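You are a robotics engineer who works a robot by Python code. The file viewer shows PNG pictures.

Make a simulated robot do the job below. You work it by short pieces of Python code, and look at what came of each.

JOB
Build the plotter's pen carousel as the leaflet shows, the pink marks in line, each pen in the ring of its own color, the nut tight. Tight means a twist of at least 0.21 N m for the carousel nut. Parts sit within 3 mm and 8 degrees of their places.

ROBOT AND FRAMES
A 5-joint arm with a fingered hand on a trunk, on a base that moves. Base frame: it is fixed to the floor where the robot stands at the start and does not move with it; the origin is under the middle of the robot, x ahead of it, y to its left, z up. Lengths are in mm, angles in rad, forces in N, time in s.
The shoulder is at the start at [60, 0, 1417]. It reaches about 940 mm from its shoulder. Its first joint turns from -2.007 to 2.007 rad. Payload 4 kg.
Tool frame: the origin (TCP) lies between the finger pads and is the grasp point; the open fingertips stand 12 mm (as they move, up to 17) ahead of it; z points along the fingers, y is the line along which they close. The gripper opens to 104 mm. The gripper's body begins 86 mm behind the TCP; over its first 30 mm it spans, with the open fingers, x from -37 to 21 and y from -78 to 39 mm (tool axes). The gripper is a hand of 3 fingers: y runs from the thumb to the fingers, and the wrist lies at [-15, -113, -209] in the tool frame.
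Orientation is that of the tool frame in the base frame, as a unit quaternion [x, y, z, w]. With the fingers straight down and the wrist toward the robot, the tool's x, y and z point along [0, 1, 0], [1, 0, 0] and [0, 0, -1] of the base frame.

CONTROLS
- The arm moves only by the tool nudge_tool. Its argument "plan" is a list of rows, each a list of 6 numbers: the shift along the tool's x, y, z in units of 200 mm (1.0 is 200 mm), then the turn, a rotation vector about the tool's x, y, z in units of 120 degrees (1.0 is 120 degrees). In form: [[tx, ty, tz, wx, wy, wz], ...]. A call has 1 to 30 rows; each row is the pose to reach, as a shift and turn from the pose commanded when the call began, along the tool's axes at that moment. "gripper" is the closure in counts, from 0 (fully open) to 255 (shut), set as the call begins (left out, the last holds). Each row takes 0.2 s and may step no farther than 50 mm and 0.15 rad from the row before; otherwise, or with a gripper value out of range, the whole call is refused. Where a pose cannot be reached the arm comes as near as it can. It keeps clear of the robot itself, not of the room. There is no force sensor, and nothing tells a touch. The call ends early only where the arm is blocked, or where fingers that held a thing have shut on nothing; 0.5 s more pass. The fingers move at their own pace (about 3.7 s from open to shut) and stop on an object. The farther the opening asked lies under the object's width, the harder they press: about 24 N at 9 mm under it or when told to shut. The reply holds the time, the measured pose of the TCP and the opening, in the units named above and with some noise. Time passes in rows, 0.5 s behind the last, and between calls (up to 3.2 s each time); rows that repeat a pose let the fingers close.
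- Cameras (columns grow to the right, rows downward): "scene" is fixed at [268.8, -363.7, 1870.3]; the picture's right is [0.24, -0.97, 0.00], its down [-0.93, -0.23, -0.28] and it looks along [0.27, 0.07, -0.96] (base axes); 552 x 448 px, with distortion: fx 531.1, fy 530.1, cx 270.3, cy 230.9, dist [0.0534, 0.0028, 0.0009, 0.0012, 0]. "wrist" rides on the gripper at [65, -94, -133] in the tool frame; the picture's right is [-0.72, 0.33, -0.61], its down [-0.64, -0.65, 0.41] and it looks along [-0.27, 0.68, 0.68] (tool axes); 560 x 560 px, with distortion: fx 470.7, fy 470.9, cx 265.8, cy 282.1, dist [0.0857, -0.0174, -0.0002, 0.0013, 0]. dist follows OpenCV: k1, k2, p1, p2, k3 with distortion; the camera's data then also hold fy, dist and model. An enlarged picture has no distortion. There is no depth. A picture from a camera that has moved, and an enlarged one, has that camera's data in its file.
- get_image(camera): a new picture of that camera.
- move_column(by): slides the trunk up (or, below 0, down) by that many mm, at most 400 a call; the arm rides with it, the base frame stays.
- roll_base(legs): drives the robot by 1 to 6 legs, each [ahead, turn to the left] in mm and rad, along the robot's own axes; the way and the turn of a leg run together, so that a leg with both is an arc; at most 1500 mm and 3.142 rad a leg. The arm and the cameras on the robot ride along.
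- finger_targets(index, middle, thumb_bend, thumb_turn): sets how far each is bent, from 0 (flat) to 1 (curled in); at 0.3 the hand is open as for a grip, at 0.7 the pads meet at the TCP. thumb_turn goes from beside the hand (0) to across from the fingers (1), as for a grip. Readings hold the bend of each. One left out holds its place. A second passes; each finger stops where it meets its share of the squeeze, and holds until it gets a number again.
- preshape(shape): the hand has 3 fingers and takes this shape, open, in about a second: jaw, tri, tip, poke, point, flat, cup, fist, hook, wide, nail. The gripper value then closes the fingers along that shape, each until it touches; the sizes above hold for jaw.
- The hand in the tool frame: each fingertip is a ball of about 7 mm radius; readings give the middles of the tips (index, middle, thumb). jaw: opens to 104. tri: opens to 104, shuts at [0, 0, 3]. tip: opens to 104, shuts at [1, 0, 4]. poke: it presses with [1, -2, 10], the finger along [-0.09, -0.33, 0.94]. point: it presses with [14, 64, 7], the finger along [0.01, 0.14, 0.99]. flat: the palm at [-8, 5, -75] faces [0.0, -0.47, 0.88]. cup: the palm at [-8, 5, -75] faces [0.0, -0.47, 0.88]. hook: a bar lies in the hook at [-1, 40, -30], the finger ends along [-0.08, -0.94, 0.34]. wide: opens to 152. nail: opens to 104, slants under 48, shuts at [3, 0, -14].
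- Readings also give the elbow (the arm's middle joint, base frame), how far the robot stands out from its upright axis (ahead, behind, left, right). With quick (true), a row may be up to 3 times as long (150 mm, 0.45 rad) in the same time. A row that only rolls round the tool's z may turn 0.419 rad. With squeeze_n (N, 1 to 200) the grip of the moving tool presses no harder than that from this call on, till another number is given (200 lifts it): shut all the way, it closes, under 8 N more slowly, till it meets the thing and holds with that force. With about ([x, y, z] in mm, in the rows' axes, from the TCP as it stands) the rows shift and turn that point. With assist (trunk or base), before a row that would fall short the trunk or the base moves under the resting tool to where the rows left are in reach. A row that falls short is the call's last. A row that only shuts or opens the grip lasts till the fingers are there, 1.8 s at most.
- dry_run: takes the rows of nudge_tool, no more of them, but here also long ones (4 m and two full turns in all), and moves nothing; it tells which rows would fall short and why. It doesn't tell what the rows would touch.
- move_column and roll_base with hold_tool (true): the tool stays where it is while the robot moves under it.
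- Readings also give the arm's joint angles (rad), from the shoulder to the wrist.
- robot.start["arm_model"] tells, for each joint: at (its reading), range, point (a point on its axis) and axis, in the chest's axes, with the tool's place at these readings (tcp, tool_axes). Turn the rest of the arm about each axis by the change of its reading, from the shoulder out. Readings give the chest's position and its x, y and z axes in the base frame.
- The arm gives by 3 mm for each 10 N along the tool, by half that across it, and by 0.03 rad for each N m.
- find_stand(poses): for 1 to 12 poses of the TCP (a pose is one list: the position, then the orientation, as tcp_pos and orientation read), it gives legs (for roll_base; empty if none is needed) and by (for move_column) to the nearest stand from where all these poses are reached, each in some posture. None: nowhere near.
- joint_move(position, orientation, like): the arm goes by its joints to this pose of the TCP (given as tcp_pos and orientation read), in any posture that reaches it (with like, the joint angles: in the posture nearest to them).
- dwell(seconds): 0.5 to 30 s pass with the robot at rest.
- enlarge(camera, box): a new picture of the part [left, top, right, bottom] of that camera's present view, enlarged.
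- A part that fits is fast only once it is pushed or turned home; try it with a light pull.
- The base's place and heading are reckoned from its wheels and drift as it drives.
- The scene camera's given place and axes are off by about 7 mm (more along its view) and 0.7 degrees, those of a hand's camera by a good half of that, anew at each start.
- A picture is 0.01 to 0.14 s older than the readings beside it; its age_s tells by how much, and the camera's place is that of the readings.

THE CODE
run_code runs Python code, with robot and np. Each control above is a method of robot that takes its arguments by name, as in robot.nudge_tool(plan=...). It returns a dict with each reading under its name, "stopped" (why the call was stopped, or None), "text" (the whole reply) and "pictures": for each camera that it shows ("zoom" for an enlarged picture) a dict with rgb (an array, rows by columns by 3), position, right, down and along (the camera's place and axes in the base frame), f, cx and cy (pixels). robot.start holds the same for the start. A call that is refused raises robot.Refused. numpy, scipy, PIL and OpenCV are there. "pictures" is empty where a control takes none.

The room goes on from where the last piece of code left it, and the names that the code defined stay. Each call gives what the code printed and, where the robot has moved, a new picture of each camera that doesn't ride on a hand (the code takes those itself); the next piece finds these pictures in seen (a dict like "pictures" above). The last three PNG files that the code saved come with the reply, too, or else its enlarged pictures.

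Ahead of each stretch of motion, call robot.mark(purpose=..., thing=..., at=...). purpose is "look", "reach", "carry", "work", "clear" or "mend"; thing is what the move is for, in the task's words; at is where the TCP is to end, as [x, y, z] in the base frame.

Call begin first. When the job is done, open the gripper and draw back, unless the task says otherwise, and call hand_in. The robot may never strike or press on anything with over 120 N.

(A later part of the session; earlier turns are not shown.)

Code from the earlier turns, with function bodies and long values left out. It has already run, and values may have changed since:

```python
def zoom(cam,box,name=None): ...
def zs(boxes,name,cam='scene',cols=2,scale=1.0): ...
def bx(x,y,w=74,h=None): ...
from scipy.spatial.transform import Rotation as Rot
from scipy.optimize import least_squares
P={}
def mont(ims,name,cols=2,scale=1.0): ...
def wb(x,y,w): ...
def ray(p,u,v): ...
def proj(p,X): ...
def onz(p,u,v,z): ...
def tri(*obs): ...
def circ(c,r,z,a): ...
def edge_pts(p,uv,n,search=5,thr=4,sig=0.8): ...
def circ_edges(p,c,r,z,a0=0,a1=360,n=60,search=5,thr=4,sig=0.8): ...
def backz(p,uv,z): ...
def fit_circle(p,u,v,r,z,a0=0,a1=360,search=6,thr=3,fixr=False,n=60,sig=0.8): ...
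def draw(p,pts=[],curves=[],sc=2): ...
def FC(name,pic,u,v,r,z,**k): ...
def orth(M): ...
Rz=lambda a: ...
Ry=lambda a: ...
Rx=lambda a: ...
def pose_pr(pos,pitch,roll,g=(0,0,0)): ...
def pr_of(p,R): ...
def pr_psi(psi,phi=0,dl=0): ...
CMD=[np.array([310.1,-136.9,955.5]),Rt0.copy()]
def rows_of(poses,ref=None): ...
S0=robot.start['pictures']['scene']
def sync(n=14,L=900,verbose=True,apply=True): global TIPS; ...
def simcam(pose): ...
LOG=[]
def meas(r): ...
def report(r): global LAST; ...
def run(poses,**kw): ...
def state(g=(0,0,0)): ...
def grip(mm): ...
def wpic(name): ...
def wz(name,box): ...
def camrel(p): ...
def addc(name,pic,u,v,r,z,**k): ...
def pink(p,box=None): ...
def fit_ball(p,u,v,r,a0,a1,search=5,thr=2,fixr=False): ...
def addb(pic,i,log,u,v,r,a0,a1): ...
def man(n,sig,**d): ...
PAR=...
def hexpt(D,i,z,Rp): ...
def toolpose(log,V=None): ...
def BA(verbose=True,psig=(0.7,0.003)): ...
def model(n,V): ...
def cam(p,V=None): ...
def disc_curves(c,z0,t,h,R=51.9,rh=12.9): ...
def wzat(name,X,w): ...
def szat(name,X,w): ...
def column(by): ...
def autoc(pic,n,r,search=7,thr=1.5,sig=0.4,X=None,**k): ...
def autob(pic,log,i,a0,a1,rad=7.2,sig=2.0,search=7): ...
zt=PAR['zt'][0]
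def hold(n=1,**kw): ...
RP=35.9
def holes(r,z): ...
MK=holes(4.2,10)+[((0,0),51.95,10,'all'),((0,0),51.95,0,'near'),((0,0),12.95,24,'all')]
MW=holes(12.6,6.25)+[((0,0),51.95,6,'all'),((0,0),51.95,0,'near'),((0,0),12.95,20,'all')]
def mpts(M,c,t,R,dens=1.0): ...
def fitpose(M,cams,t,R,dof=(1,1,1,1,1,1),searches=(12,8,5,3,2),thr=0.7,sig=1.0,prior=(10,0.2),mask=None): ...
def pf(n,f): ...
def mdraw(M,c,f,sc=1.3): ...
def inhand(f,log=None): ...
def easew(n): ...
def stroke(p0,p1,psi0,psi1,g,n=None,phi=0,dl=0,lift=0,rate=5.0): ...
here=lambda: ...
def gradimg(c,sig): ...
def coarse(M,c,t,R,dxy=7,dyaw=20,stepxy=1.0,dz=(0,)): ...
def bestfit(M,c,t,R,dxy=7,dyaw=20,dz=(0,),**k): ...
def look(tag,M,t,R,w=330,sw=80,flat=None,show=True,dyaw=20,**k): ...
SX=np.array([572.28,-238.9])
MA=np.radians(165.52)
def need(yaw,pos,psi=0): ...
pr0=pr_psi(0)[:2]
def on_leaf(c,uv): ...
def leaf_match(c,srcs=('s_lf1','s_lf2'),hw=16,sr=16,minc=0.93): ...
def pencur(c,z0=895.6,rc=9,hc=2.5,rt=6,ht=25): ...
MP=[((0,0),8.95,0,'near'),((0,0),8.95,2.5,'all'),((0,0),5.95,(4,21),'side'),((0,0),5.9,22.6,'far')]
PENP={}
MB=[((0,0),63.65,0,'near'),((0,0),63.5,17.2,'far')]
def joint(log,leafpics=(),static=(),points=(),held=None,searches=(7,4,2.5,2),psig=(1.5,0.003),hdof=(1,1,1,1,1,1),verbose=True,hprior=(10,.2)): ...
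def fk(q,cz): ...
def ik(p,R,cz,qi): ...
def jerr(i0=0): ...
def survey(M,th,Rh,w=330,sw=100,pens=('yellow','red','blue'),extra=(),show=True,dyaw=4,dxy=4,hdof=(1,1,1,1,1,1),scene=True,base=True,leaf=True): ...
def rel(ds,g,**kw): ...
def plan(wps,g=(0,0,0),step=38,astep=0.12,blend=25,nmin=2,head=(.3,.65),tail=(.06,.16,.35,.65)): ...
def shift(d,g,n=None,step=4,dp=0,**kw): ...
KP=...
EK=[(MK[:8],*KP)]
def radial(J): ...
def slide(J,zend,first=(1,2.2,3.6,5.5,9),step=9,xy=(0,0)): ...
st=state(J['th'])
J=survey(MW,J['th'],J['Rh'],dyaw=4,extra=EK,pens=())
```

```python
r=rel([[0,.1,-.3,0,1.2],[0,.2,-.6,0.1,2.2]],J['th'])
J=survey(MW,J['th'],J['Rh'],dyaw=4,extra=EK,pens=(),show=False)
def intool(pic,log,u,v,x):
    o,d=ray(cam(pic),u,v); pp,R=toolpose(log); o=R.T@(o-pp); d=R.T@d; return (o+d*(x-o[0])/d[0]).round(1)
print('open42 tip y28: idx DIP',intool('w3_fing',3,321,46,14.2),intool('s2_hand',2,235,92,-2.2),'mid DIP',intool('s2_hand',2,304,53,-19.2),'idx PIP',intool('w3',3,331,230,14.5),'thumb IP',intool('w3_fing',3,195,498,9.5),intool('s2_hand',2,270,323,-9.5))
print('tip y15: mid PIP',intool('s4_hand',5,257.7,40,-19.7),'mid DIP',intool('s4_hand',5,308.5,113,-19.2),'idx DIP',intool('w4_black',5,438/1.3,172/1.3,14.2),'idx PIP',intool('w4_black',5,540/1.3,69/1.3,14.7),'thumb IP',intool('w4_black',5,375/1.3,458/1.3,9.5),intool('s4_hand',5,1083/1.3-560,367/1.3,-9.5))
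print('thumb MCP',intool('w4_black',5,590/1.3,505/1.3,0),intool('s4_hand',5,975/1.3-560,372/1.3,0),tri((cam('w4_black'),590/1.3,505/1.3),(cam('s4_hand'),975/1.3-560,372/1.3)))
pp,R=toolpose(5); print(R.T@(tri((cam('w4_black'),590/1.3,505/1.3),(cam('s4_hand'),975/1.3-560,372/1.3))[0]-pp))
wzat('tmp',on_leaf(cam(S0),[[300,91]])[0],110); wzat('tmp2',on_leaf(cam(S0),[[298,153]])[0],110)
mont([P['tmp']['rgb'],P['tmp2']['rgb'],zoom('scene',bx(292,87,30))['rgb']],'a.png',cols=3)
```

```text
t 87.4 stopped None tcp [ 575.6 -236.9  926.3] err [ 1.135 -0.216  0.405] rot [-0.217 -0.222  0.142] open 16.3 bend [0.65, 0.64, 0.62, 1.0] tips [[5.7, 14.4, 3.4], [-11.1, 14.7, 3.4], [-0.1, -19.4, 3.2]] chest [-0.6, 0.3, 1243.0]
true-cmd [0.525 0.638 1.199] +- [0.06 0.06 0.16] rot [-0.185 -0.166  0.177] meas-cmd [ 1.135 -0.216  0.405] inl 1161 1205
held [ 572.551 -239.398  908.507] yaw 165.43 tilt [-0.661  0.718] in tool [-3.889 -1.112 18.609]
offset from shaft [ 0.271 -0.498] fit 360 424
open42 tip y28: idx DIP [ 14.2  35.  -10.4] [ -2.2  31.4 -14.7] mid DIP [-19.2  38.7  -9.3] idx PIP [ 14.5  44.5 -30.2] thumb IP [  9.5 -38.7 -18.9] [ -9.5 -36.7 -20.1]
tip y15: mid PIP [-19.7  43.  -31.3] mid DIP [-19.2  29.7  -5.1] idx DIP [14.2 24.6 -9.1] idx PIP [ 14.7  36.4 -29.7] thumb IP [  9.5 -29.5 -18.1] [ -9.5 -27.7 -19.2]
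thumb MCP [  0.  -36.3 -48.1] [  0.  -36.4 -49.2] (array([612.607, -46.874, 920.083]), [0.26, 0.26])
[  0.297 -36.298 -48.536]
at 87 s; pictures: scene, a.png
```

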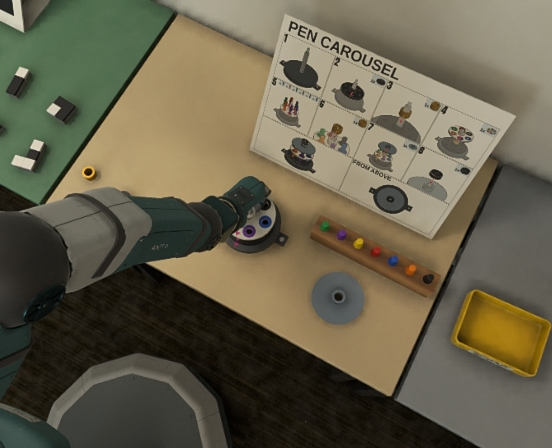

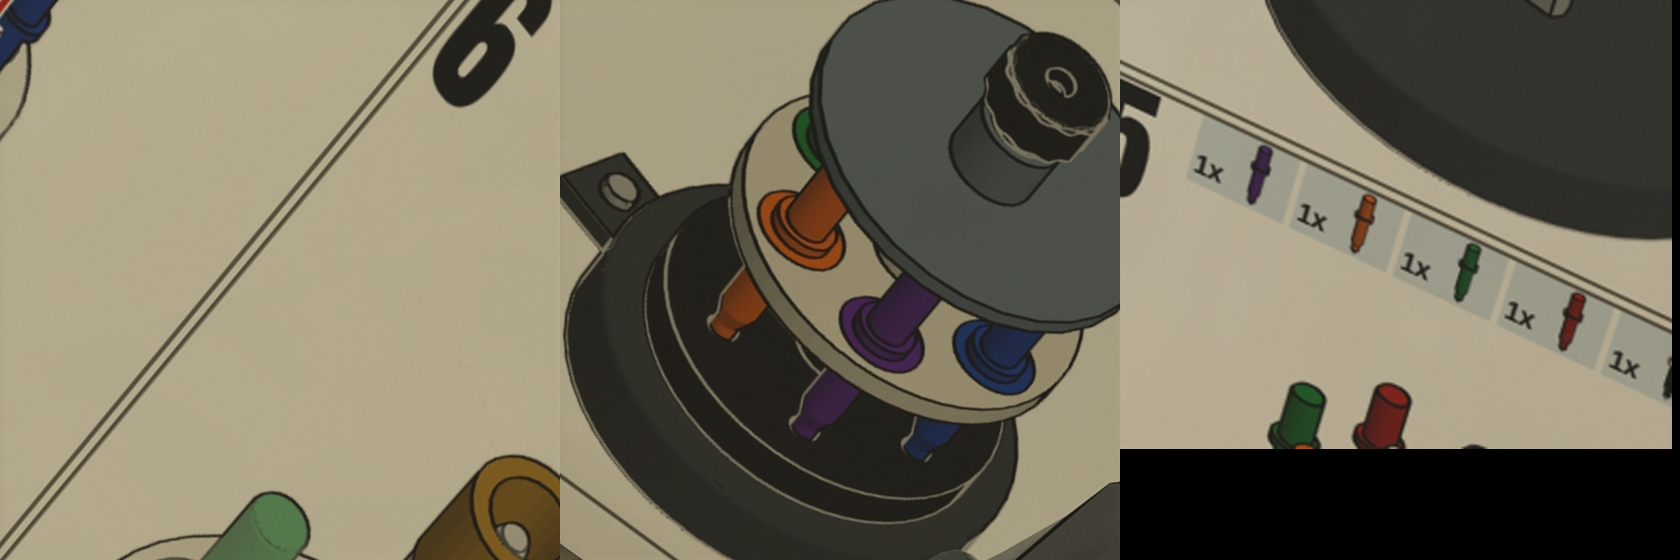

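```python
def handpts(yf,yt):
    a=(yf-15)/13; b=(-yt-19)/10
    ch=[([6,yf,4],[6,24.6+10.4*a,-9.1-1.3*a],[6,36.4+8.1*a,-29.7-.5*a],[6,38,-68],(7.1,8,8.5,9)),
        ([-11,yf,4],[-11,29.2+9.7*a,-5.6-3*a],[-11,43+7*a,-31.3-1.5*a],[-11,40,-72],(7.3,8.2,8.7,9)),
        ([0,yt,3],[0,-28.6-9.1*b,-18.6-.9*b],[0,-36.3-6*b,-48.5-1.5*b],[3,-30,-90],(8,9.5,11.5,18))]
    X=[];Rr=[]
    for *c,rr in ch:
        c=np.array(c,float)
        for i in range(3):
            for t in np.linspace(0,1,8): X.append(c[i]*(1-t)+c[i+1]*t); Rr.append(rr[i]*(1-t)+rr[i+1]*t)
    return np.array(X),np.array(Rr)
def clear(pose,yf,yt,obs):
    X,Rr=handpts(yf,yt); W=pose[0]+X@pose[1].T; out=[]
    for c,r_,ztop in obs:
        dr=np.linalg.norm(W[:,:2]-c,axis=1)-r_; dz=W[:,2]-ztop
        d=np.where((dr>0)&(dz>0),np.hypot(dr,dz),np.maximum(dr,dz)); out.append((d-Rr).min())
    return np.array(out)
HI=dict(purple=0,blue=1,black=2,red=3,green=4,orange=5)
HOLE={n:hexpt([*SX,MA],i,914.5,RP) for n,i in HI.items()}
GP=np.array([-2.2,1.5,3.5])
order=['purple','orange','green','red','black','blue']
for k,n in enumerate(order):
    o1=[(SX,8,956.7),(SX,4,975.2),(SX,13,928.5)]+[(HOLE[m][:2],6,937.3) for m in order[:k]]
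    o2=[(PENP[m][:2],6,920.5) for m in order[k+1:]+['yellow']]
    print(n)
    for phi in (0,8,14) if n=='black' else (0,):
        row=[]
        for psi in range(-30,41,10):
            pr_=pr_psi(psi,phi)[:2]
            c1=np.minimum(*[clear(pose_pr(HOLE[n]+[0,0,16.5],*pr_,GP),yf,yt,o1) for yf,yt in((9,-10.5),(15,-16))]); c2=clear(pose_pr(PENP[n]+[0,0,16.5],*pr_,GP),18,-19,o2)
            row.append('%d:(%.1f %.1f|%.1f)'%(psi,c1[:3].min(),c1[3:].min() if k else 99,c2.min()))
        print('  phi',phi,' '.join(row))
c=cam('s_white'); f=fit_circle(c,*proj(c,model('wr1',PAR))[0],6.4,zt+6.2,search=2.5); print('white hole r',f['r'])
```

```text
purple
  phi 0 -30:(8.3 99.0|-7.2) -20:(5.4 99.0|-0.5) -10:(2.8 99.0|5.8) 0:(0.6 99.0|10.2) 10:(-8.0 99.0|13.5) 20:(-12.8 99.0|17.1) 30:(-10.4 99.0|17.3) 40:(-11.1 99.0|10.6)
orange
  phi 0 -30:(-4.2 -1.2|-9.6) -20:(-9.8 5.7|-5.7) -10:(-10.1 10.6|1.0) 0:(-13.3 13.2|6.7) 10:(-5.1 14.9|10.5) 20:(1.0 17.0|13.9) 30:(3.4 19.5|17.8) 40:(7.0 18.2|15.8)
green
  phi 0 -30:(-3.6 16.4|18.7) -20:(1.7 15.6|27.0) -10:(4.8 13.7|35.8) 0:(6.7 10.9|43.2) 10:(8.6 8.0|48.1) 20:(11.0 5.2|51.6) 30:(13.7 2.5|55.4) 40:(10.5 -0.4|55.8)
red
  phi 0 -30:(8.8 0.1|-9.4) -20:(8.8 0.3|-3.2) -10:(8.3 0.7|3.4) 0:(6.4 1.7|8.5) 10:(3.3 3.3|12.0) 20:(0.6 5.0|15.5) 30:(-1.4 6.4|19.4) 40:(-2.7 5.6|13.4)
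black
  phi 0 -30:(-11.0 11.0|35.6) -20:(-9.8 13.8|37.7) -10:(-8.9 16.9|40.0) 0:(-7.6 17.9|42.6) 10:(-6.5 16.1|45.1) 20:(-7.0 13.4|47.4) 30:(-5.8 7.9|48.6) 40:(-6.2 -0.0|39.4)
  phi 8 -30:(-6.5 11.0|37.3) -20:(-5.8 13.8|39.1) -10:(-5.2 16.9|41.4) 0:(-4.3 17.8|43.9) 10:(-3.5 16.0|46.6) 20:(-4.0 13.8|49.2) 30:(-5.8 8.9|51.1) 40:(-6.0 1.4|44.3)
  phi 14 -30:(-3.0 11.0|38.5) -20:(-2.6 13.8|40.1) -10:(-2.3 16.8|42.2) 0:(-1.7 17.7|44.9) 10:(-0.9 15.9|47.7) 20:(-0.1 14.0|50.4) 30:(-1.6 9.9|52.8) 40:(-4.8 2.9|47.3)
blue
  phi 0 -30:(3.9 0.6|37.4) -20:(6.5 0.5|39.6) -10:(9.5 0.3|42.1) 0:(11.4 0.7|44.8) 10:(9.5 0.2|47.6) 20:(7.7 -2.4|50.1) 30:(4.6 -1.0|50.5) 40:(-2.9 -1.4|36.1)
white hole r 6.437800131005985
at 87 s; pictures: none, as the robot has not moved
```

```python
n='purple'; prp=pr_psi(-8)[:2]; HG=16.0
o2=[(PENP[m][:2],6,920.5) for m in PENP if m!=n]
print(clear(pose_pr(PENP[n]+[0,0,HG],*prp,GP),23,-24,o2))
st=state(GP)
path=plan([[*(st[:3]+[-4,-8,26]),*pr0],[*(st[:3]+[-25,-70,38]),*pr0],[*PENP[n][:2],958,*prp],[*(PENP[n]+[0,-.5,HG]),*prp]],GP,blend=(16,30,30),step=26)
print([round(clear(p_,23,-24,[(SX,8,956.7),(SX,4,975.2),(SX,13,928.5)]+o2+[(PENP[n][:2],6,920.5)]).min(),1) for p_ in path])
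robot.mark(purpose='reach',thing='purple pen',at=[576,-421,917])
r=run(here()+path,gripper=grip(33))
szat('s_k',[*SX,910],92); f=fitpose(MW,[cam('s_k')],[*SX,908.4],Rz(MA),dof=(1,1,0,1,1,1),searches=(5,3,2)); pf('white seated',f); WP=(f['t'],f['R'])
fw_,fs_=look('p',MP,PENP[n],np.eye(3),w=200,sw=60,flat=897.6,dyaw=0,dof=(1,1,1,0,0,0))
mont([P['s_k']['rgb']],'b.png',cols=1,scale=1.3)
```

```text
[ 13.921   7.489  35.43   67.655 100.489 134.57 ]
[np.float64(2.0), np.float64(7.4), np.float64(17.0), np.float64(35.3), np.float64(54.5), np.float64(41.2), np.float64(31.8), np.float64(31.4), np.float64(28.3), np.float64(18.3), np.float64(8.4), np.float64(7.2), np.float64(7.2), np.float64(7.2)]
t 91.4 stopped None tcp [ 578.5 -422.5  916.4] err [ 1.629 -1.289 -0.913] rot [ 0.062 -0.013 -0.123] open 33.8 bend [0.57, 0.57, 0.56, 1.0] tips [[6.4, 23.8, 3.4], [-11.3, 24.1, 4.0], [0.4, -24.6, 2.8]] chest [-0.5, 0.1, 1243.0]
white seated [ 572.386 -239.321  908.4  ] yaw 165.35 tilt [0.078 0.056] 412 455 0.29
wrist [ 575.851 -423.097  900.067] yaw 0.0 tilt [0. 0.] 59 107 0.46
scene [ 577.416 -424.421  897.6  ] yaw 46.47 tilt [0. 0.] 49 79 0.48
origin in tool [-3.972 -0.26  16.461] tips r [25.666 25.841 24.507] z [14.082 11.602 14.056]
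at 91 s; pictures: scene, a.png, b.png
```

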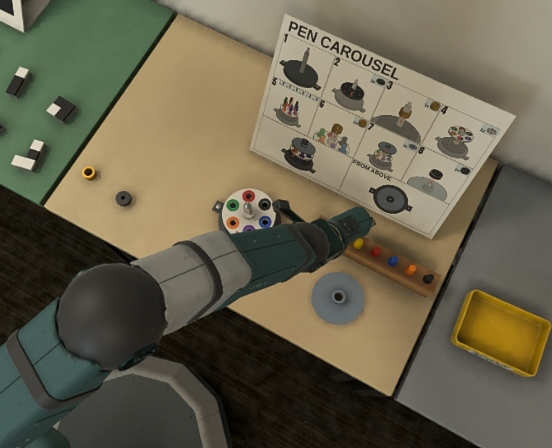

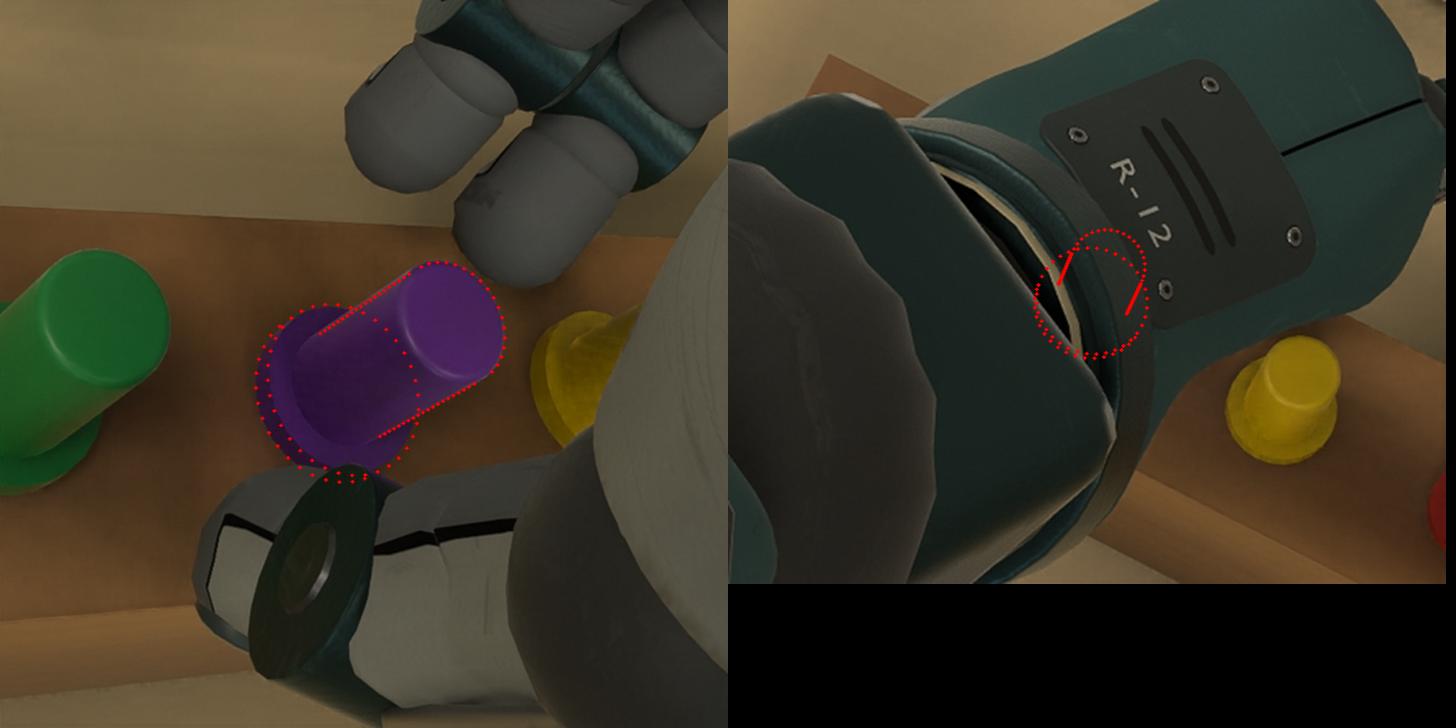

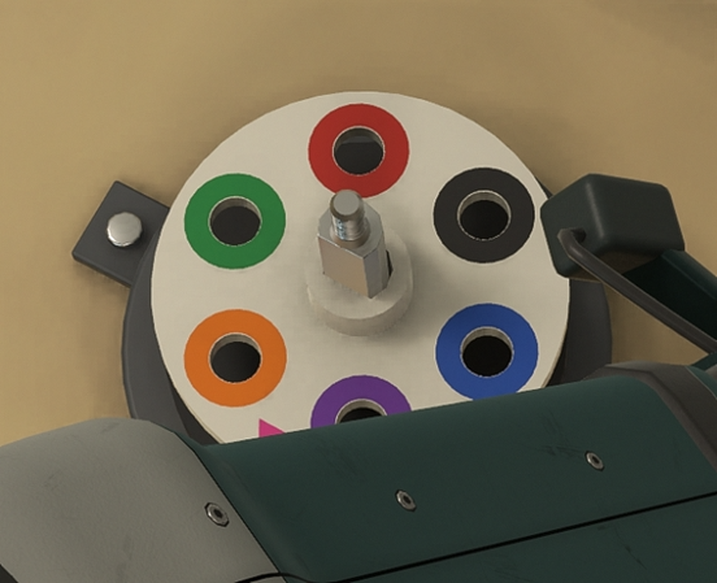

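```python
def penM(rc=8.65,hc=2.5,rb=5.95,ht=22.3): return [((0,0),rc,0,'near'),((0,0),rc,hc,'near'),((0,0),rb,(5,20.5),'side'),((0,0),rb-.15,ht,'far')]
from scipy.optimize import minimize
def fitdims(Mf,d0,views,iters=(5,3,2,2)):
    d=np.array(d0,float); ts=[np.array(v[1],float) for v in views]
    for sr in iters:
        data=[]
        for vi,(cs,_) in enumerate(views):
            for c in cs:
                X,Tg,I=mpts(Mf(*d),c,ts[vi],np.eye(3),2); uv=proj(c,ts[vi]+X); tg=proj(c,ts[vi]+X+.01*Tg)-uv
                nn=np.stack([tg[:,1],-tg[:,0]],1); nn/=np.linalg.norm(nn,axis=1)[:,None]; e,idx=edge_pts(c,uv,nn,sr,0.7,1.0); data.append((vi,c,X[idx],I[idx],e,nn[idx]))
        M0=Mf(*d)
        def f(x):
            M1=Mf(*x[:len(d)]); rs=np.array([b[1]/a[1] for a,b in zip(M0,M1)]); dz=np.array([np.mean(b[2])-np.mean(a[2]) for a,b in zip(M0,M1)]); out=[]
            for vi,c,X,I,e,nn in data:
                Y=np.c_[X[:,:2]*rs[I,None],X[:,2]+dz[I]]; out.append(((proj(c,x[len(d)+3*vi:][:3]+Y)-e)*nn).sum(1))
            return np.concatenate(out+[(x[len(d):]-np.concatenate([v[1] for v in views]))/1.0])
        so=least_squares(f,np.r_[d,np.concatenate(ts)],loss='soft_l1',f_scale=.5); d=so.x[:len(d)]; ts=list(so.x[len(d):].reshape(-1,3))
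    print(d,ts,np.median(np.abs(so.fun))); return d,ts
wzat('wl',PAR['lf6'],200); wzat('wg',PENP['green']+[0,0,10],170); L_=len(LOG)-1
joint(L_,['wl'],[('wp',penM(),PENP['purple'],np.eye(3)),('wg',penM(),PENP['green'],np.eye(3))])
d,ts=fitdims(penM,[8.65,2.5,5.95,22.3],[([cam('w1_pen'),cam('s_pen1')],PENP['purple']),([cam('wp')],PENP['purple']),([cam('wg')],PENP['green']),([cam('w0_fing'),cam('s_pen1')],PENP['green'])])
MP=penM(*d)
mont([mdraw(MP,cam('wp'),dict(t=ts[1],R=np.eye(3))),mdraw(MP,cam('wg'),dict(t=ts[2],R=np.eye(3)))],'a.png')
pp,R=toolpose(L_); print(R.T@(ts[1]+[0,0,HG]-pp))
```

```text
true-cmd [ 1.04   0.464 -1.7  ] +- [0.05 0.1  0.16] rot [-0.287 -0.376 -0.119] meas-cmd [ 1.629 -1.289 -0.913] inl 210 224
[ 8.708  2.927  6.22  23.499] [array([ 576.26 , -423.092,  897.338]), array([ 576.633, -423.914,  895.52 ]), array([ 585.671, -389.367,  894.663]), array([ 585.13 , -388.322,  897.295])] 0.32001456967757297
[-3.463  1.523  3.756]
at 91 s; pictures: a.png
```

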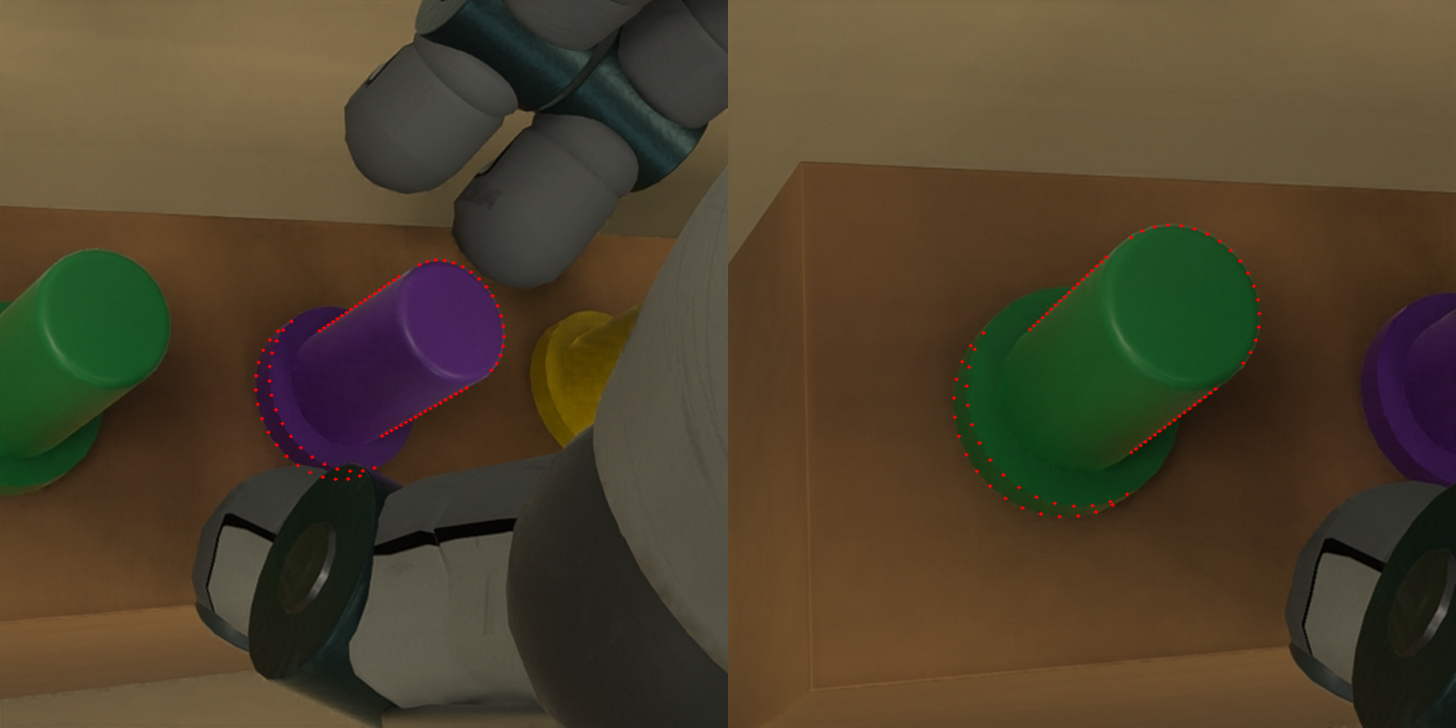

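```python
for k_ in PENP: PENP[k_]=PENP[k_]+[-.2,-.1,-.3]
for it in range(2):
    joint(L_,['wl'],[('wp',MP,PENP['purple'],np.eye(3)),('wg',MP,PENP['green'],np.eye(3))])
    d,ts=fitdims(penM,d,[([cam('wp'),cam('s_pen1'),cam('w1_pen')],PENP['purple']),([cam('wg'),cam('s_pen1'),cam('w0_fing')],PENP['green'])]); MP=penM(*d)
pp,R=toolpose(L_); e=R.T@(PENP['purple']+[0,0,HG]-pp)-GP; print(e,R@e,len(leaf_match(cam('wl'))))
```

```text
true-cmd [0.727 1.149 0.03 ] +- [0.03 0.08 0.13] rot [ 0.039 -0.007 -0.144] meas-cmd [ 1.629 -1.289 -0.913] inl 219 223
[ 8.706  2.935  6.206 23.518] [array([ 576.258, -423.098,  897.336]), array([ 585.163, -388.284,  897.251])] 0.302697029790061
true-cmd [ 0.734  1.126 -0.005] +- [0.03 0.08 0.13] rot [ 0.039 -0.017 -0.143] meas-cmd [ 1.629 -1.289 -0.913] inl 220 223
[ 8.703  2.935  6.204 23.518] [array([ 576.26 , -423.097,  897.334]), array([ 585.164, -388.289,  897.251])] 0.2980510192231538
[-1.205 -0.057  0.166] [-0.93  -0.729 -0.294] 26
at 91 s; pictures: none, as the robot has not moved
```

```python
r=rel([[-.9,-.7,0]]*6,GP,gripper=255,squeeze_n=8)
def penlook(tag,t,R,M=None,w=200,show=True,dof=(1,1,1,1,1,0)):
    M=M or MP; wzat(tag,np.array(t)+R@[0,0,np.mean([np.mean(m[2]) for m in M])],w); c=cam(tag)
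    f=bestfit(M,c,t,R,dxy=4,dyaw=0,dz=(-2,0,2),dof=dof,prior=(3,.1)); pf('pen',f); th,Rh=inhand(f); tp=(np.array(LAST['fingertips'])-th)@Rh
    print('grip pt in tool',th+Rh@[0,0,HG],'tips r',np.hypot(tp[:,0],tp[:,1]),'z',tp[:,2])
    if show: mont([mdraw(M,c,f)],'a.png',cols=1)
    return f
f=penlook('wp',PENP[n],np.eye(3))
```

```text
t 93.1 stopped None tcp [ 576.7 -422.7  917.6] err [ 0.725 -0.788  0.287] rot [ 0.    -0.158 -0.142] open 6.0 bend [0.7, 0.69, 0.66, 1.0] tips [[6.2, 5.7, 4.6], [-10.9, 8.8, 3.7], [0.3, -12.0, 2.4]] chest [-0.2, 0.2, 1243.0]
pen [ 575.241 -425.074  896.099] yaw -0.19 tilt [-4.063  0.28 ] 50 69 0.49
grip pt in tool [-4.005  0.57   4.999] tips r [11.406 10.803 13.091] z [16.722 16.5   19.453]
at 93 s; pictures: scene, a.png
```

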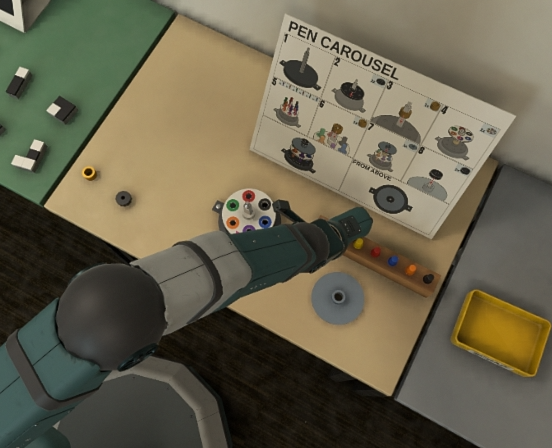

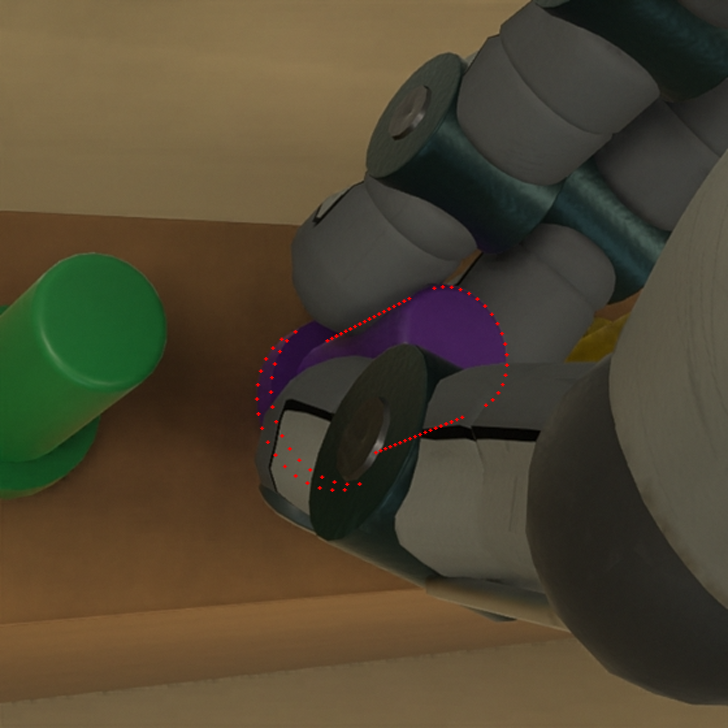

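```python
HOLE={m:WP[0]+WP[1]@np.r_[MW[i][0],6.2] for m,i in HI.items()}; KH={m:KP[0]+KP[1]@np.r_[MK[i][0],10] for m,i in HI.items()}
robot.mark(purpose='carry',thing='purple pen into the purple ring',at=[float(HOLE[n][0]),float(HOLE[n][1])+2,935])
GP=np.array([-3.0,0.5,3.5]); st=state(GP)
r=run(plan([[*st[:2],1003,*prp],[*HOLE[n][:2],1003,*prp],[HOLE[n][0],HOLE[n][1]-.7,983,*prp]],GP,blend=(36,20),step=26,head=(.2,.5,.8)))
def locate(tag,pens=(),extra=None,leaf=True):
    L_=len(LOG)-1; stat=[]; lp=[]
    if leaf: wzat('wl'+tag,PAR['lf3']*.4+PAR['lf7']*.6+[5,10,8],200); lp=['wl'+tag]
    if pens: wzat('wp'+tag,np.mean([PENP[m] for m in pens],0)+[0,0,10],140); stat+=[('wp'+tag,MP,PENP[m],np.eye(3)) for m in pens]
    wzat('wb'+tag,[*SX,905],300); stat+=[('wb'+tag,*e) for e in (extra if extra is not None else [(MW,*WP),(MB,np.r_[SX,zt],np.eye(3))])]
    joint(L_,lp,stat); return lp,stat
lp,stat=locate('q',pens=('red','blue'))
pp,R=toolpose(len(LOG)-1); tcol=pp+R@GP-[0,0,HG+1]
wzat('wq',tcol-[0,0,15],190); szat('sq',tcol-[0,0,25],50)
mont([P['wq']['rgb'],P['sq']['rgb']],'a.png',scale=1.5)
```

```text
t 96.4 stopped None tcp [ 538.1 -246.5  985.4] err [-0.87   0.643 -1.398] rot [ 0.089 -0.003 -0.322] open 4.2 bend [0.71, 0.69, 0.66, 1.0] tips [[7.2, 3.2, 3.3], [-12.3, 7.7, 4.4], [0.2, -11.4, 1.4]] chest [-0.5, 0.2, 1243.0]
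true-cmd [-1.045  0.713 -0.571] +- [0.05 0.05 0.12] rot [ 0.061  0.002 -0.2  ] meas-cmd [-0.87   0.643 -1.398] inl 695 695
at 96 s; pictures: scene, a.png
```

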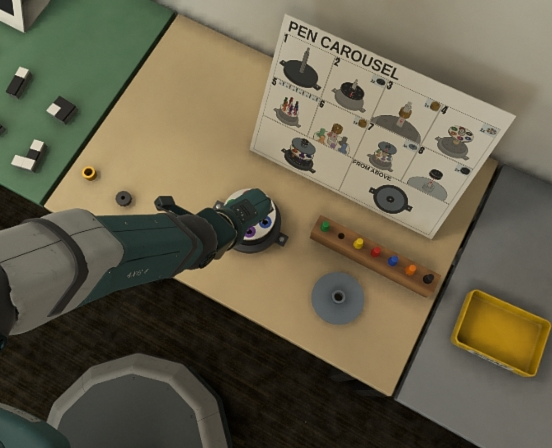

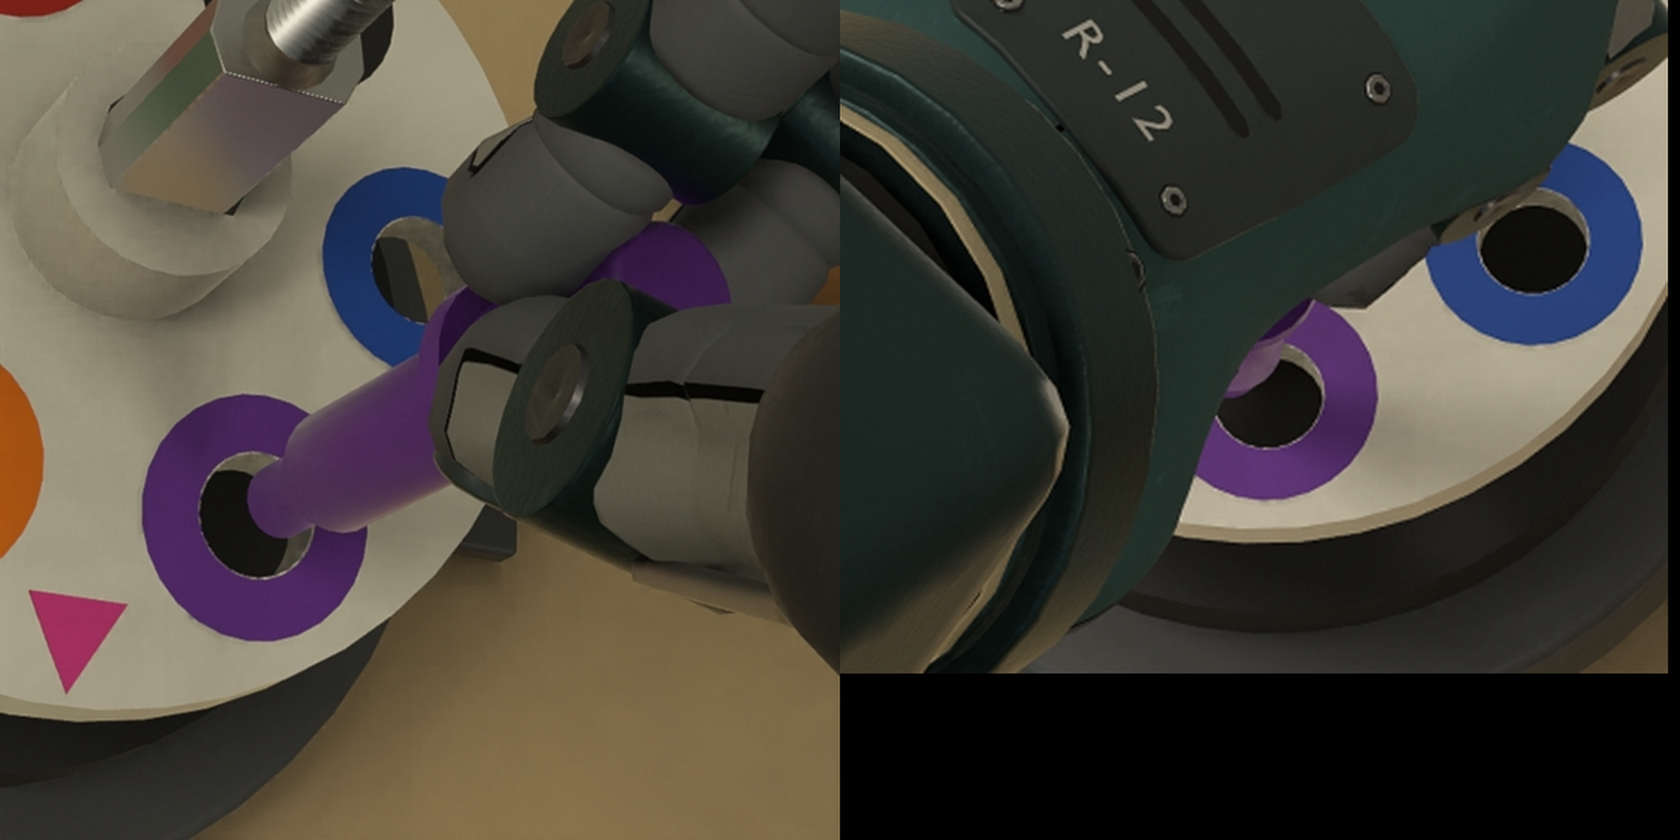

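```python
cw,cs=cam('wq'),cam('sq')
szat('sq',tcol-[0,0,25],36); cs=cam('sq')
print(tri((cw,283/1.5,500/1.5),(cam(dict(P['sq'])),*proj(cs,onz(cam(szat('tmp',tcol-[0,0,25],50)),(1238-840)/1.5,366/1.5,922))[0])), tcol)
def penfull(rl=5.9,zs=32,rt=3.7,L=44):
    return [((0,0),8.7,0,'near'),((0,0),8.7,2.93,'all'),((0,0),6.2,(5,22),'side'),((0,0),6.05,23.5,'far'),((0,0),rl,(-zs+1,-5),'side'),((0,0),rl,-zs,'near'),((0,0),rt,(-L+.5,-L+4),'side'),((0,0),rt,-L,'near')]
enh=lambda im:(255*(im/255.)**.6).astype(np.uint8)
mont([enh(P['wq']['rgb'][120:400,120:520]),enh(P['sq']['rgb'][80:360,120:440])],'a.png',scale=2.4)
```

```text
(array([ 536.639, -246.159,  926.448]), [0.23, 0.23]) [ 536.722 -248.798  965.427]
at 96 s; pictures: a.png
```

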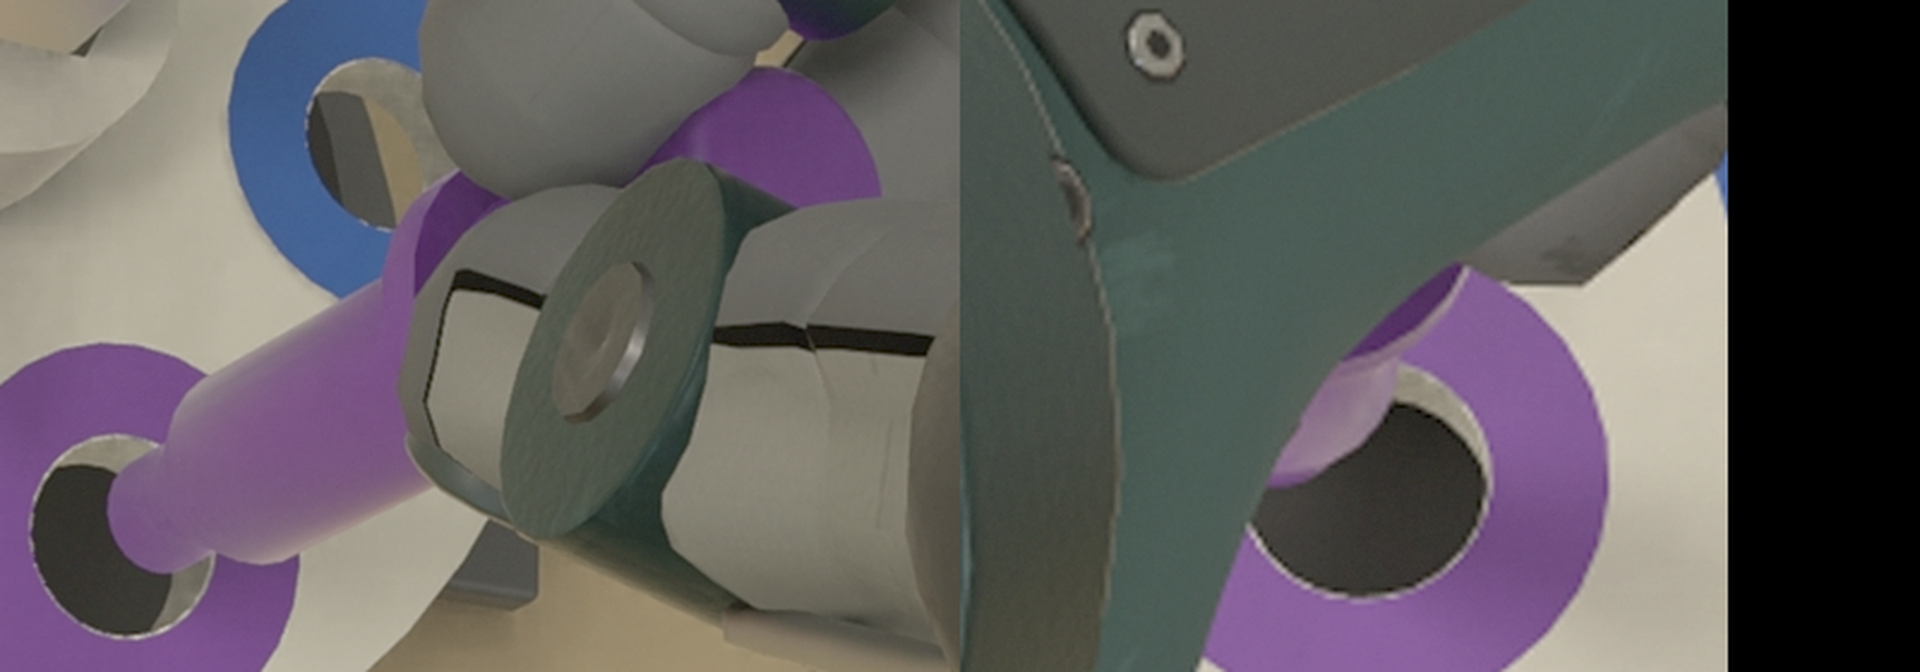

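```python
wm=lambda l:(np.array(l)+.5)/2.4-.5+[120,120]; sm=lambda l:(np.array(l)-[960,0]+.5)/2.4-.5+[120,80]
E=[(cw,'top',wm([(765,66),(800,73),(835,100),(862,140),(880,192)])),(cw,'cb',wm([(383,285),(390,245),(410,205)])),(cw,'ct',wm([(414,285),(418,240),(437,198)])),
(cw,'side',wm([(380,281),(340,298),(280,333),(212,374),(430,488),(360,521),(298,552)])),(cw,'sh',wm([(178,410),(195,385),(265,564)])),(cw,'tip',wm([(108,510),(120,475),(122,550),(165,573)])),
(cs,'ct',sm([(1455,272),(1415,325),(1350,358)])),(cs,'cb',sm([(1467,270),(1430,325),(1400,350)])),(cs,'sh',sm([(1392,402),(1360,448),(1325,468)])),(cs,'side',sm([(1397,375)])),(cs,'tip',sm([(1280,487),(1305,482)]))]
AA_=np.linspace(0,2*np.pi,721)
def f(x):
    t=x[:3]; R=Rot.from_rotvec([x[3],x[4],0]).as_matrix(); rl,zs,rt,L=x[5:]; out=[]
    C=dict(top=(6.05,23.5),cb=(8.7,0),ct=(8.7,2.93),sh=(rl,-zs),tip=(rt,-L))
    for c,k,e in E:
        for q in e:
            o,d=ray(c,*q)
            if k=='side':
                nn=np.cross(d,R[:,2]); nn/=np.linalg.norm(nn); out.append((abs((t-o)@nn)-rl)*c['f']/np.linalg.norm(t-o))
            else:
                uv=proj(c,t+circ((0,0),*C[k],AA_)@R.T); j=np.linalg.norm(uv[:-1]-q,axis=1).argmin(); tg=uv[j+1]-uv[j]; tg/=np.linalg.norm(tg); out.append(tg[0]*(q-uv[j])[1]-tg[1]*(q-uv[j])[0])
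    return np.array(out)
so=least_squares(f,[*tcol,0.05,0,5.9,32,3.7,42],loss='soft_l1',x_scale=[1,1,1,.02,.02,1,1,1,1]); x=so.x
print(x,np.sqrt(np.diag(np.linalg.inv(so.jac.T@so.jac)))*.6,so.fun.round(1))
Rp_=Rot.from_rotvec([x[3],x[4],0]).as_matrix(); print('tilt',np.degrees(Rp_[:2,2]),'tip',x[:3]-Rp_[:,2]*x[8],HOLE[n],KH[n])
th=R.T@(x[:3]-pp); Rh=R.T@Rp_; tp=(sync(apply=False)-th)@Rh; print('grip',th+Rh@[0,0,HG],np.hypot(tp[:,0],tp[:,1]),tp[:,2])
MPF=penfull(*x[5:]); mont([mdraw(MPF,cw,dict(t=x[:3],R=Rp_)),mdraw(MPF,cs,dict(t=x[:3],R=Rp_))],'a.png')
```

```text
[ 535.925 -248.527  966.183    0.077   -0.009    5.734   28.716    3.581   39.409] [0.041 0.036 0.082 0.002 0.002 0.035 0.317 0.109 0.329] [-0.4  0.7  0.2 -0.7 -0.7 -0.2  0.1  0.7 -0.6 -0.5 -1.  -0.6  1.6  1.3  0.5 -0.2 -0.6 -0.3 -1.3  0.3 -0.2  0.  -0.7 -0.1  0.1 -1.6  0.2  0.6  0.4 -0.1  0.1
 -0.3  0.4  0.9 -1.   0.5 -0.1]
tilt [-0.542 -4.422] tip [ 536.298 -245.486  926.893] [ 537.775 -248.819  914.656] [ 537.687 -248.442  878.541]
sync d [ 0.056  0.229 -0.013] [-0.02  -0.013  0.027] rms 0.28 tips [[7.0, 2.9, 3.0], [-12.1, 8.1, 4.1], [-0.0, -11.0, 2.0]]
grip [-4.366  0.341  3.648] [11.592 10.926 12.196] [17.238 15.569 17.38 ]
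at 96 s; pictures: scene, a.png
```

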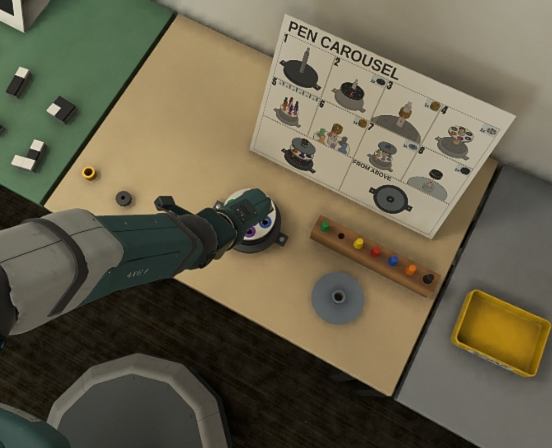

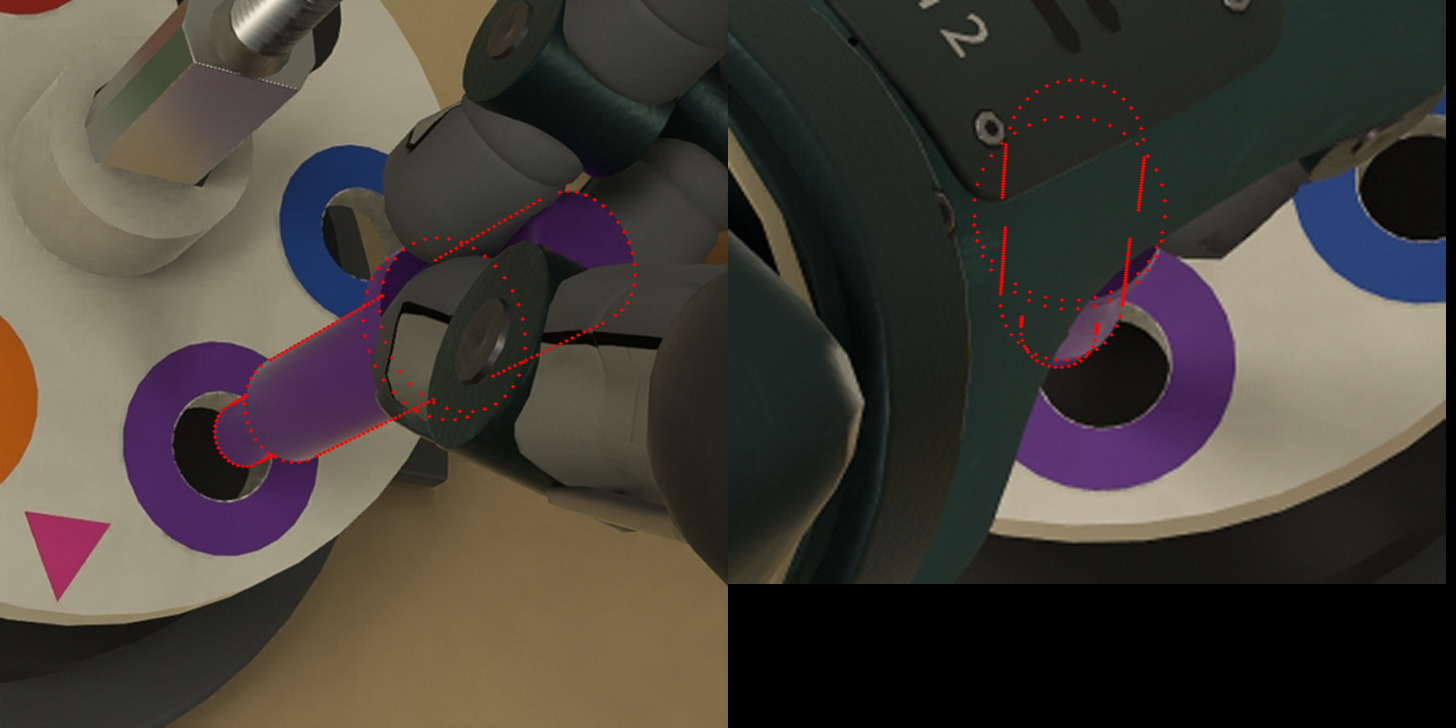

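```python
def handpts(tips):
    (xi,yi,zi),(xm,ym,zm),(xt,yt,zt_)=tips; a=(yi-15)/13; m=(ym-15)/13; b=(-yt-19)/10
    ch=[(tips[0],[6+(xi-6)*.8,24.6+10.4*a,-9.1-1.3*a],[6+(xi-6)*.5,36.4+8.1*a,-29.7-.5*a],[6,38,-68],(7.1,7.8,8.3,9)),
        (tips[1],[-11+(xm+11)*.8,29.2+9.7*m,-5.6-3*m],[-11+(xm+11)*.5,43+7*m,-31.3-1.5*m],[-11,40,-72],(7.3,8,8.5,9)),
        (tips[2],[0,-28.6-9.1*b,-18.6-.9*b],[0,-36.3-6*b,-48.5-1.5*b],[3,-30,-90],(8,9.3,11.5,18))]
    X=[];Rr=[]
    for *c,rr in ch:
        c=np.array(c,float)
        for i in range(3):
            for t in np.linspace(0,1,8): X.append(c[i]*(1-t)+c[i+1]*t); Rr.append(rr[i]*(1-t)+rr[i+1]*t)
    return np.array(X),np.array(Rr)
def clear(pose,tips,obs):
    X,Rr=handpts(tips); W=pose[0]+X@pose[1].T; out=[]
    for c,r_,ztop in obs:
        dr=np.linalg.norm(W[:,:2]-c,axis=1)-r_; dz=W[:,2]-ztop
        d=np.where((dr>0)&(dz>0),np.hypot(dr,dz),np.maximum(dr,dz)); out.append((d-Rr).min())
    return np.array(out)
def otips(o): return np.array([[6,o/2+7,4],[-11,o/2+7,4],[0,-o/2-8,3]])
SHAFT=[(SX,8,956.7),(SX,4,975.2),(SX,13,928.5)]
def upright(pos,th,Rh,want=(0,0),rerr=np.eye(3)):
    s0=state(th)[3:]
    return least_squares(lambda y:np.degrees((rerr@pose_pr(pos,*y,th)[1]@Rh)[:2,2])-want,s0).x
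for want in [(0,0),(-.4,-.9),(-.7,-1.5)]:
    y=upright(HOLE[n],th,Rh,want); print(want,np.degrees(y))
    for h in (0,3,6,10,15): 
        p_=pose_pr(HOLE[n]+[0,0,h]+np.r_[np.radians(want)*18,0],*y,th); print('  ',h,clear(p_,TIPS,SHAFT).round(1),clear(p_,otips(14),SHAFT).round(1))
```

```text
(0, 0) [140.706   3.62 ]
   0 [0.7 4.6 5.4] [ 1.   5.  -0.2]
   3 [0.9 4.6 7.3] [1.  5.  1.4]
   6 [1.2 4.6 9.2] [1.  5.  3.7]
   10 [ 1.9  4.6 11.9] [1.  5.  7.1]
   15 [ 3.1  4.6 15.7] [ 1.2  5.  11.7]
(-0.4, -0.9) [140.803   5.169]
   0 [2.1 6.1 5.8] [2.3 6.3 0.4]
   3 [2.3 6.1 7.6] [2.3 6.3 2. ]
   6 [2.5 6.1 9.5] [2.3 6.3 4.2]
   10 [ 3.   6.1 12.1] [2.3 6.3 7.5]
   15 [ 3.9  6.1 15.9] [ 2.5  6.3 12.1]
(-0.7, -1.5) [140.853   6.228]
   0 [3.2 7.2 6. ] [3.3 7.3 0.9]
   3 [3.2 7.2 7.8] [3.3 7.3 2.4]
   6 [3.4 7.2 9.7] [3.3 7.3 4.5]
   10 [ 3.8  7.2 12.3] [3.3 7.3 7.8]
   15 [ 4.5  7.2 16.1] [ 3.3  7.3 12.3]
at 96 s; pictures: none, as the robot has not moved
```

```python
def hand_mask(c,Xw,pad=0.8):
    log=c.get('log',len(LOG)-1); pp,R=toolpose(log); X,Rr=handpts(np.array(LOG[log]['r']['fingertips'])); W=pp+X@R.T-c['position']
    D=Xw-c['position']; dist=np.linalg.norm(D,axis=1); D=D/dist[:,None]; s_=D@W.T
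    perp=np.sqrt(np.maximum((W**2).sum(1)[None]-s_**2,0))
    return ~((perp<Rr[None]+pad)&(s_<dist[:,None]+2)).any(1)
def pen_in_hand(th,Rh,show=True,scene=False,multi=True):
    pp,R=toolpose(len(LOG)-1); t=pp+R@th; Rp=R@Rh
    wzat('wq',t-Rp[:,2]*12,190); szat('sq',t-Rp[:,2]*25,36); cw=cam('wq'); cands=[]
    gp=t+Rp[:,2]*HG
    for a,b in ([(a,b) for a in (-6,-3,0,3,6) for b in (-6,-3,0,3,6)] if multi else [(0,0)]):
        R2=Rot.from_rotvec(np.radians([a,b,0])).as_matrix()@Rp
        sc,t2,_=coarse(MPF,cw,gp-R2[:,2]*HG,R2,dxy=3,dyaw=0,stepxy=.75,dz=(0,))[0]; cands.append((sc,t2,R2))
    cands.sort(key=lambda a:-a[0])
    fs=[fitpose(MPF,[cw],t2,R2,dof=(1,1,1,1,1,0),searches=(6,4,2.5,2),prior=(2,.1),mask=hand_mask) for _,t2,R2 in cands[:6]]
    f=max(fs,key=lambda f:f['n']-10*f['rms']); pf('pen (wrist)',f)
    if scene: f=fitpose(MPF,[cw,cam('sq')],f['t'],f['R'],dof=(1,1,1,1,1,0),searches=(4,2.5,2),prior=(2,.1),mask=hand_mask); pf('pen (both)',f)
    f['th'],f['Rh']=inhand(f); tp=(np.array(LAST['fingertips'])-f['th'])@f['Rh']
    print('grip',f['th']+f['Rh']@[0,0,HG],'r',np.hypot(tp[:,0],tp[:,1]),'z',tp[:,2]); tip=f['t']-f['R'][:,2]*39.5
    print('collar-hole',f['t']-HOLE[n],'tip-lower hole',tip-KH[n])
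    if show: mont([mdraw(MPF,cw,f),mdraw(MPF,cam('sq'),f)],'a.png')
    return f
def armerr():
    pp,R=toolpose(len(LOG)-1); return pp,R,R@CMD[1].T
def pen_goal(th,Rh,h,want=(0,0),keep=1.0):
    pp,R,re=armerr(); e=pp+R@th-(CMD[0]+CMD[1]@th)
    y=upright(HOLE[n],th,Rh,want,re); mid=(HOLE[n][:2]+KH[n][:2])/2
    return np.r_[np.r_[mid+np.radians(want)*18,HOLE[n][2]+h]-e*keep,y]
want=(-.3,-.6)
g_=pen_goal(th,Rh,40,want,keep=.6)
r=run(plan([g_],th,step=7,astep=.06,tail=(.15,.4,.7)))
locate('q',pens=('red','blue')); f=pen_in_hand(th,Rh,scene=True)
```

```text
t 98.1 stopped None tcp [ 539.2 -245.4  975.1] err [-0.826  0.236  0.252] rot [ 0.145  0.139 -0.106] open 4.1 bend [0.71, 0.69, 0.66, 1.0] tips [[7.2, 3.2, 3.3], [-10.8, 8.3, 4.1], [0.2, -11.4, 1.4]] chest [-0.6, 0.3, 1243.0]
true-cmd [0.115 0.571 0.735] +- [0.04 0.04 0.11] rot [ 0.126  0.116 -0.113] meas-cmd [-0.826  0.236  0.252] inl 741 741
pen (wrist) [ 538.556 -248.632  955.557] yaw 4.89 tilt [-0.128 -0.573] 101 115 0.45
pen (both) [ 538.4   -248.451  955.798] yaw 4.89 tilt [-0.185 -0.673] 153 209 0.5
grip [-4.167  0.292  3.589] r [11.705 10.401 12.528] z [16.856 15.539 17.902]
collar-hole [ 0.625  0.368 41.141] tip-lower hole [ 0.841  0.455 37.76 ]
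at 98 s; pictures: scene, a.png
```

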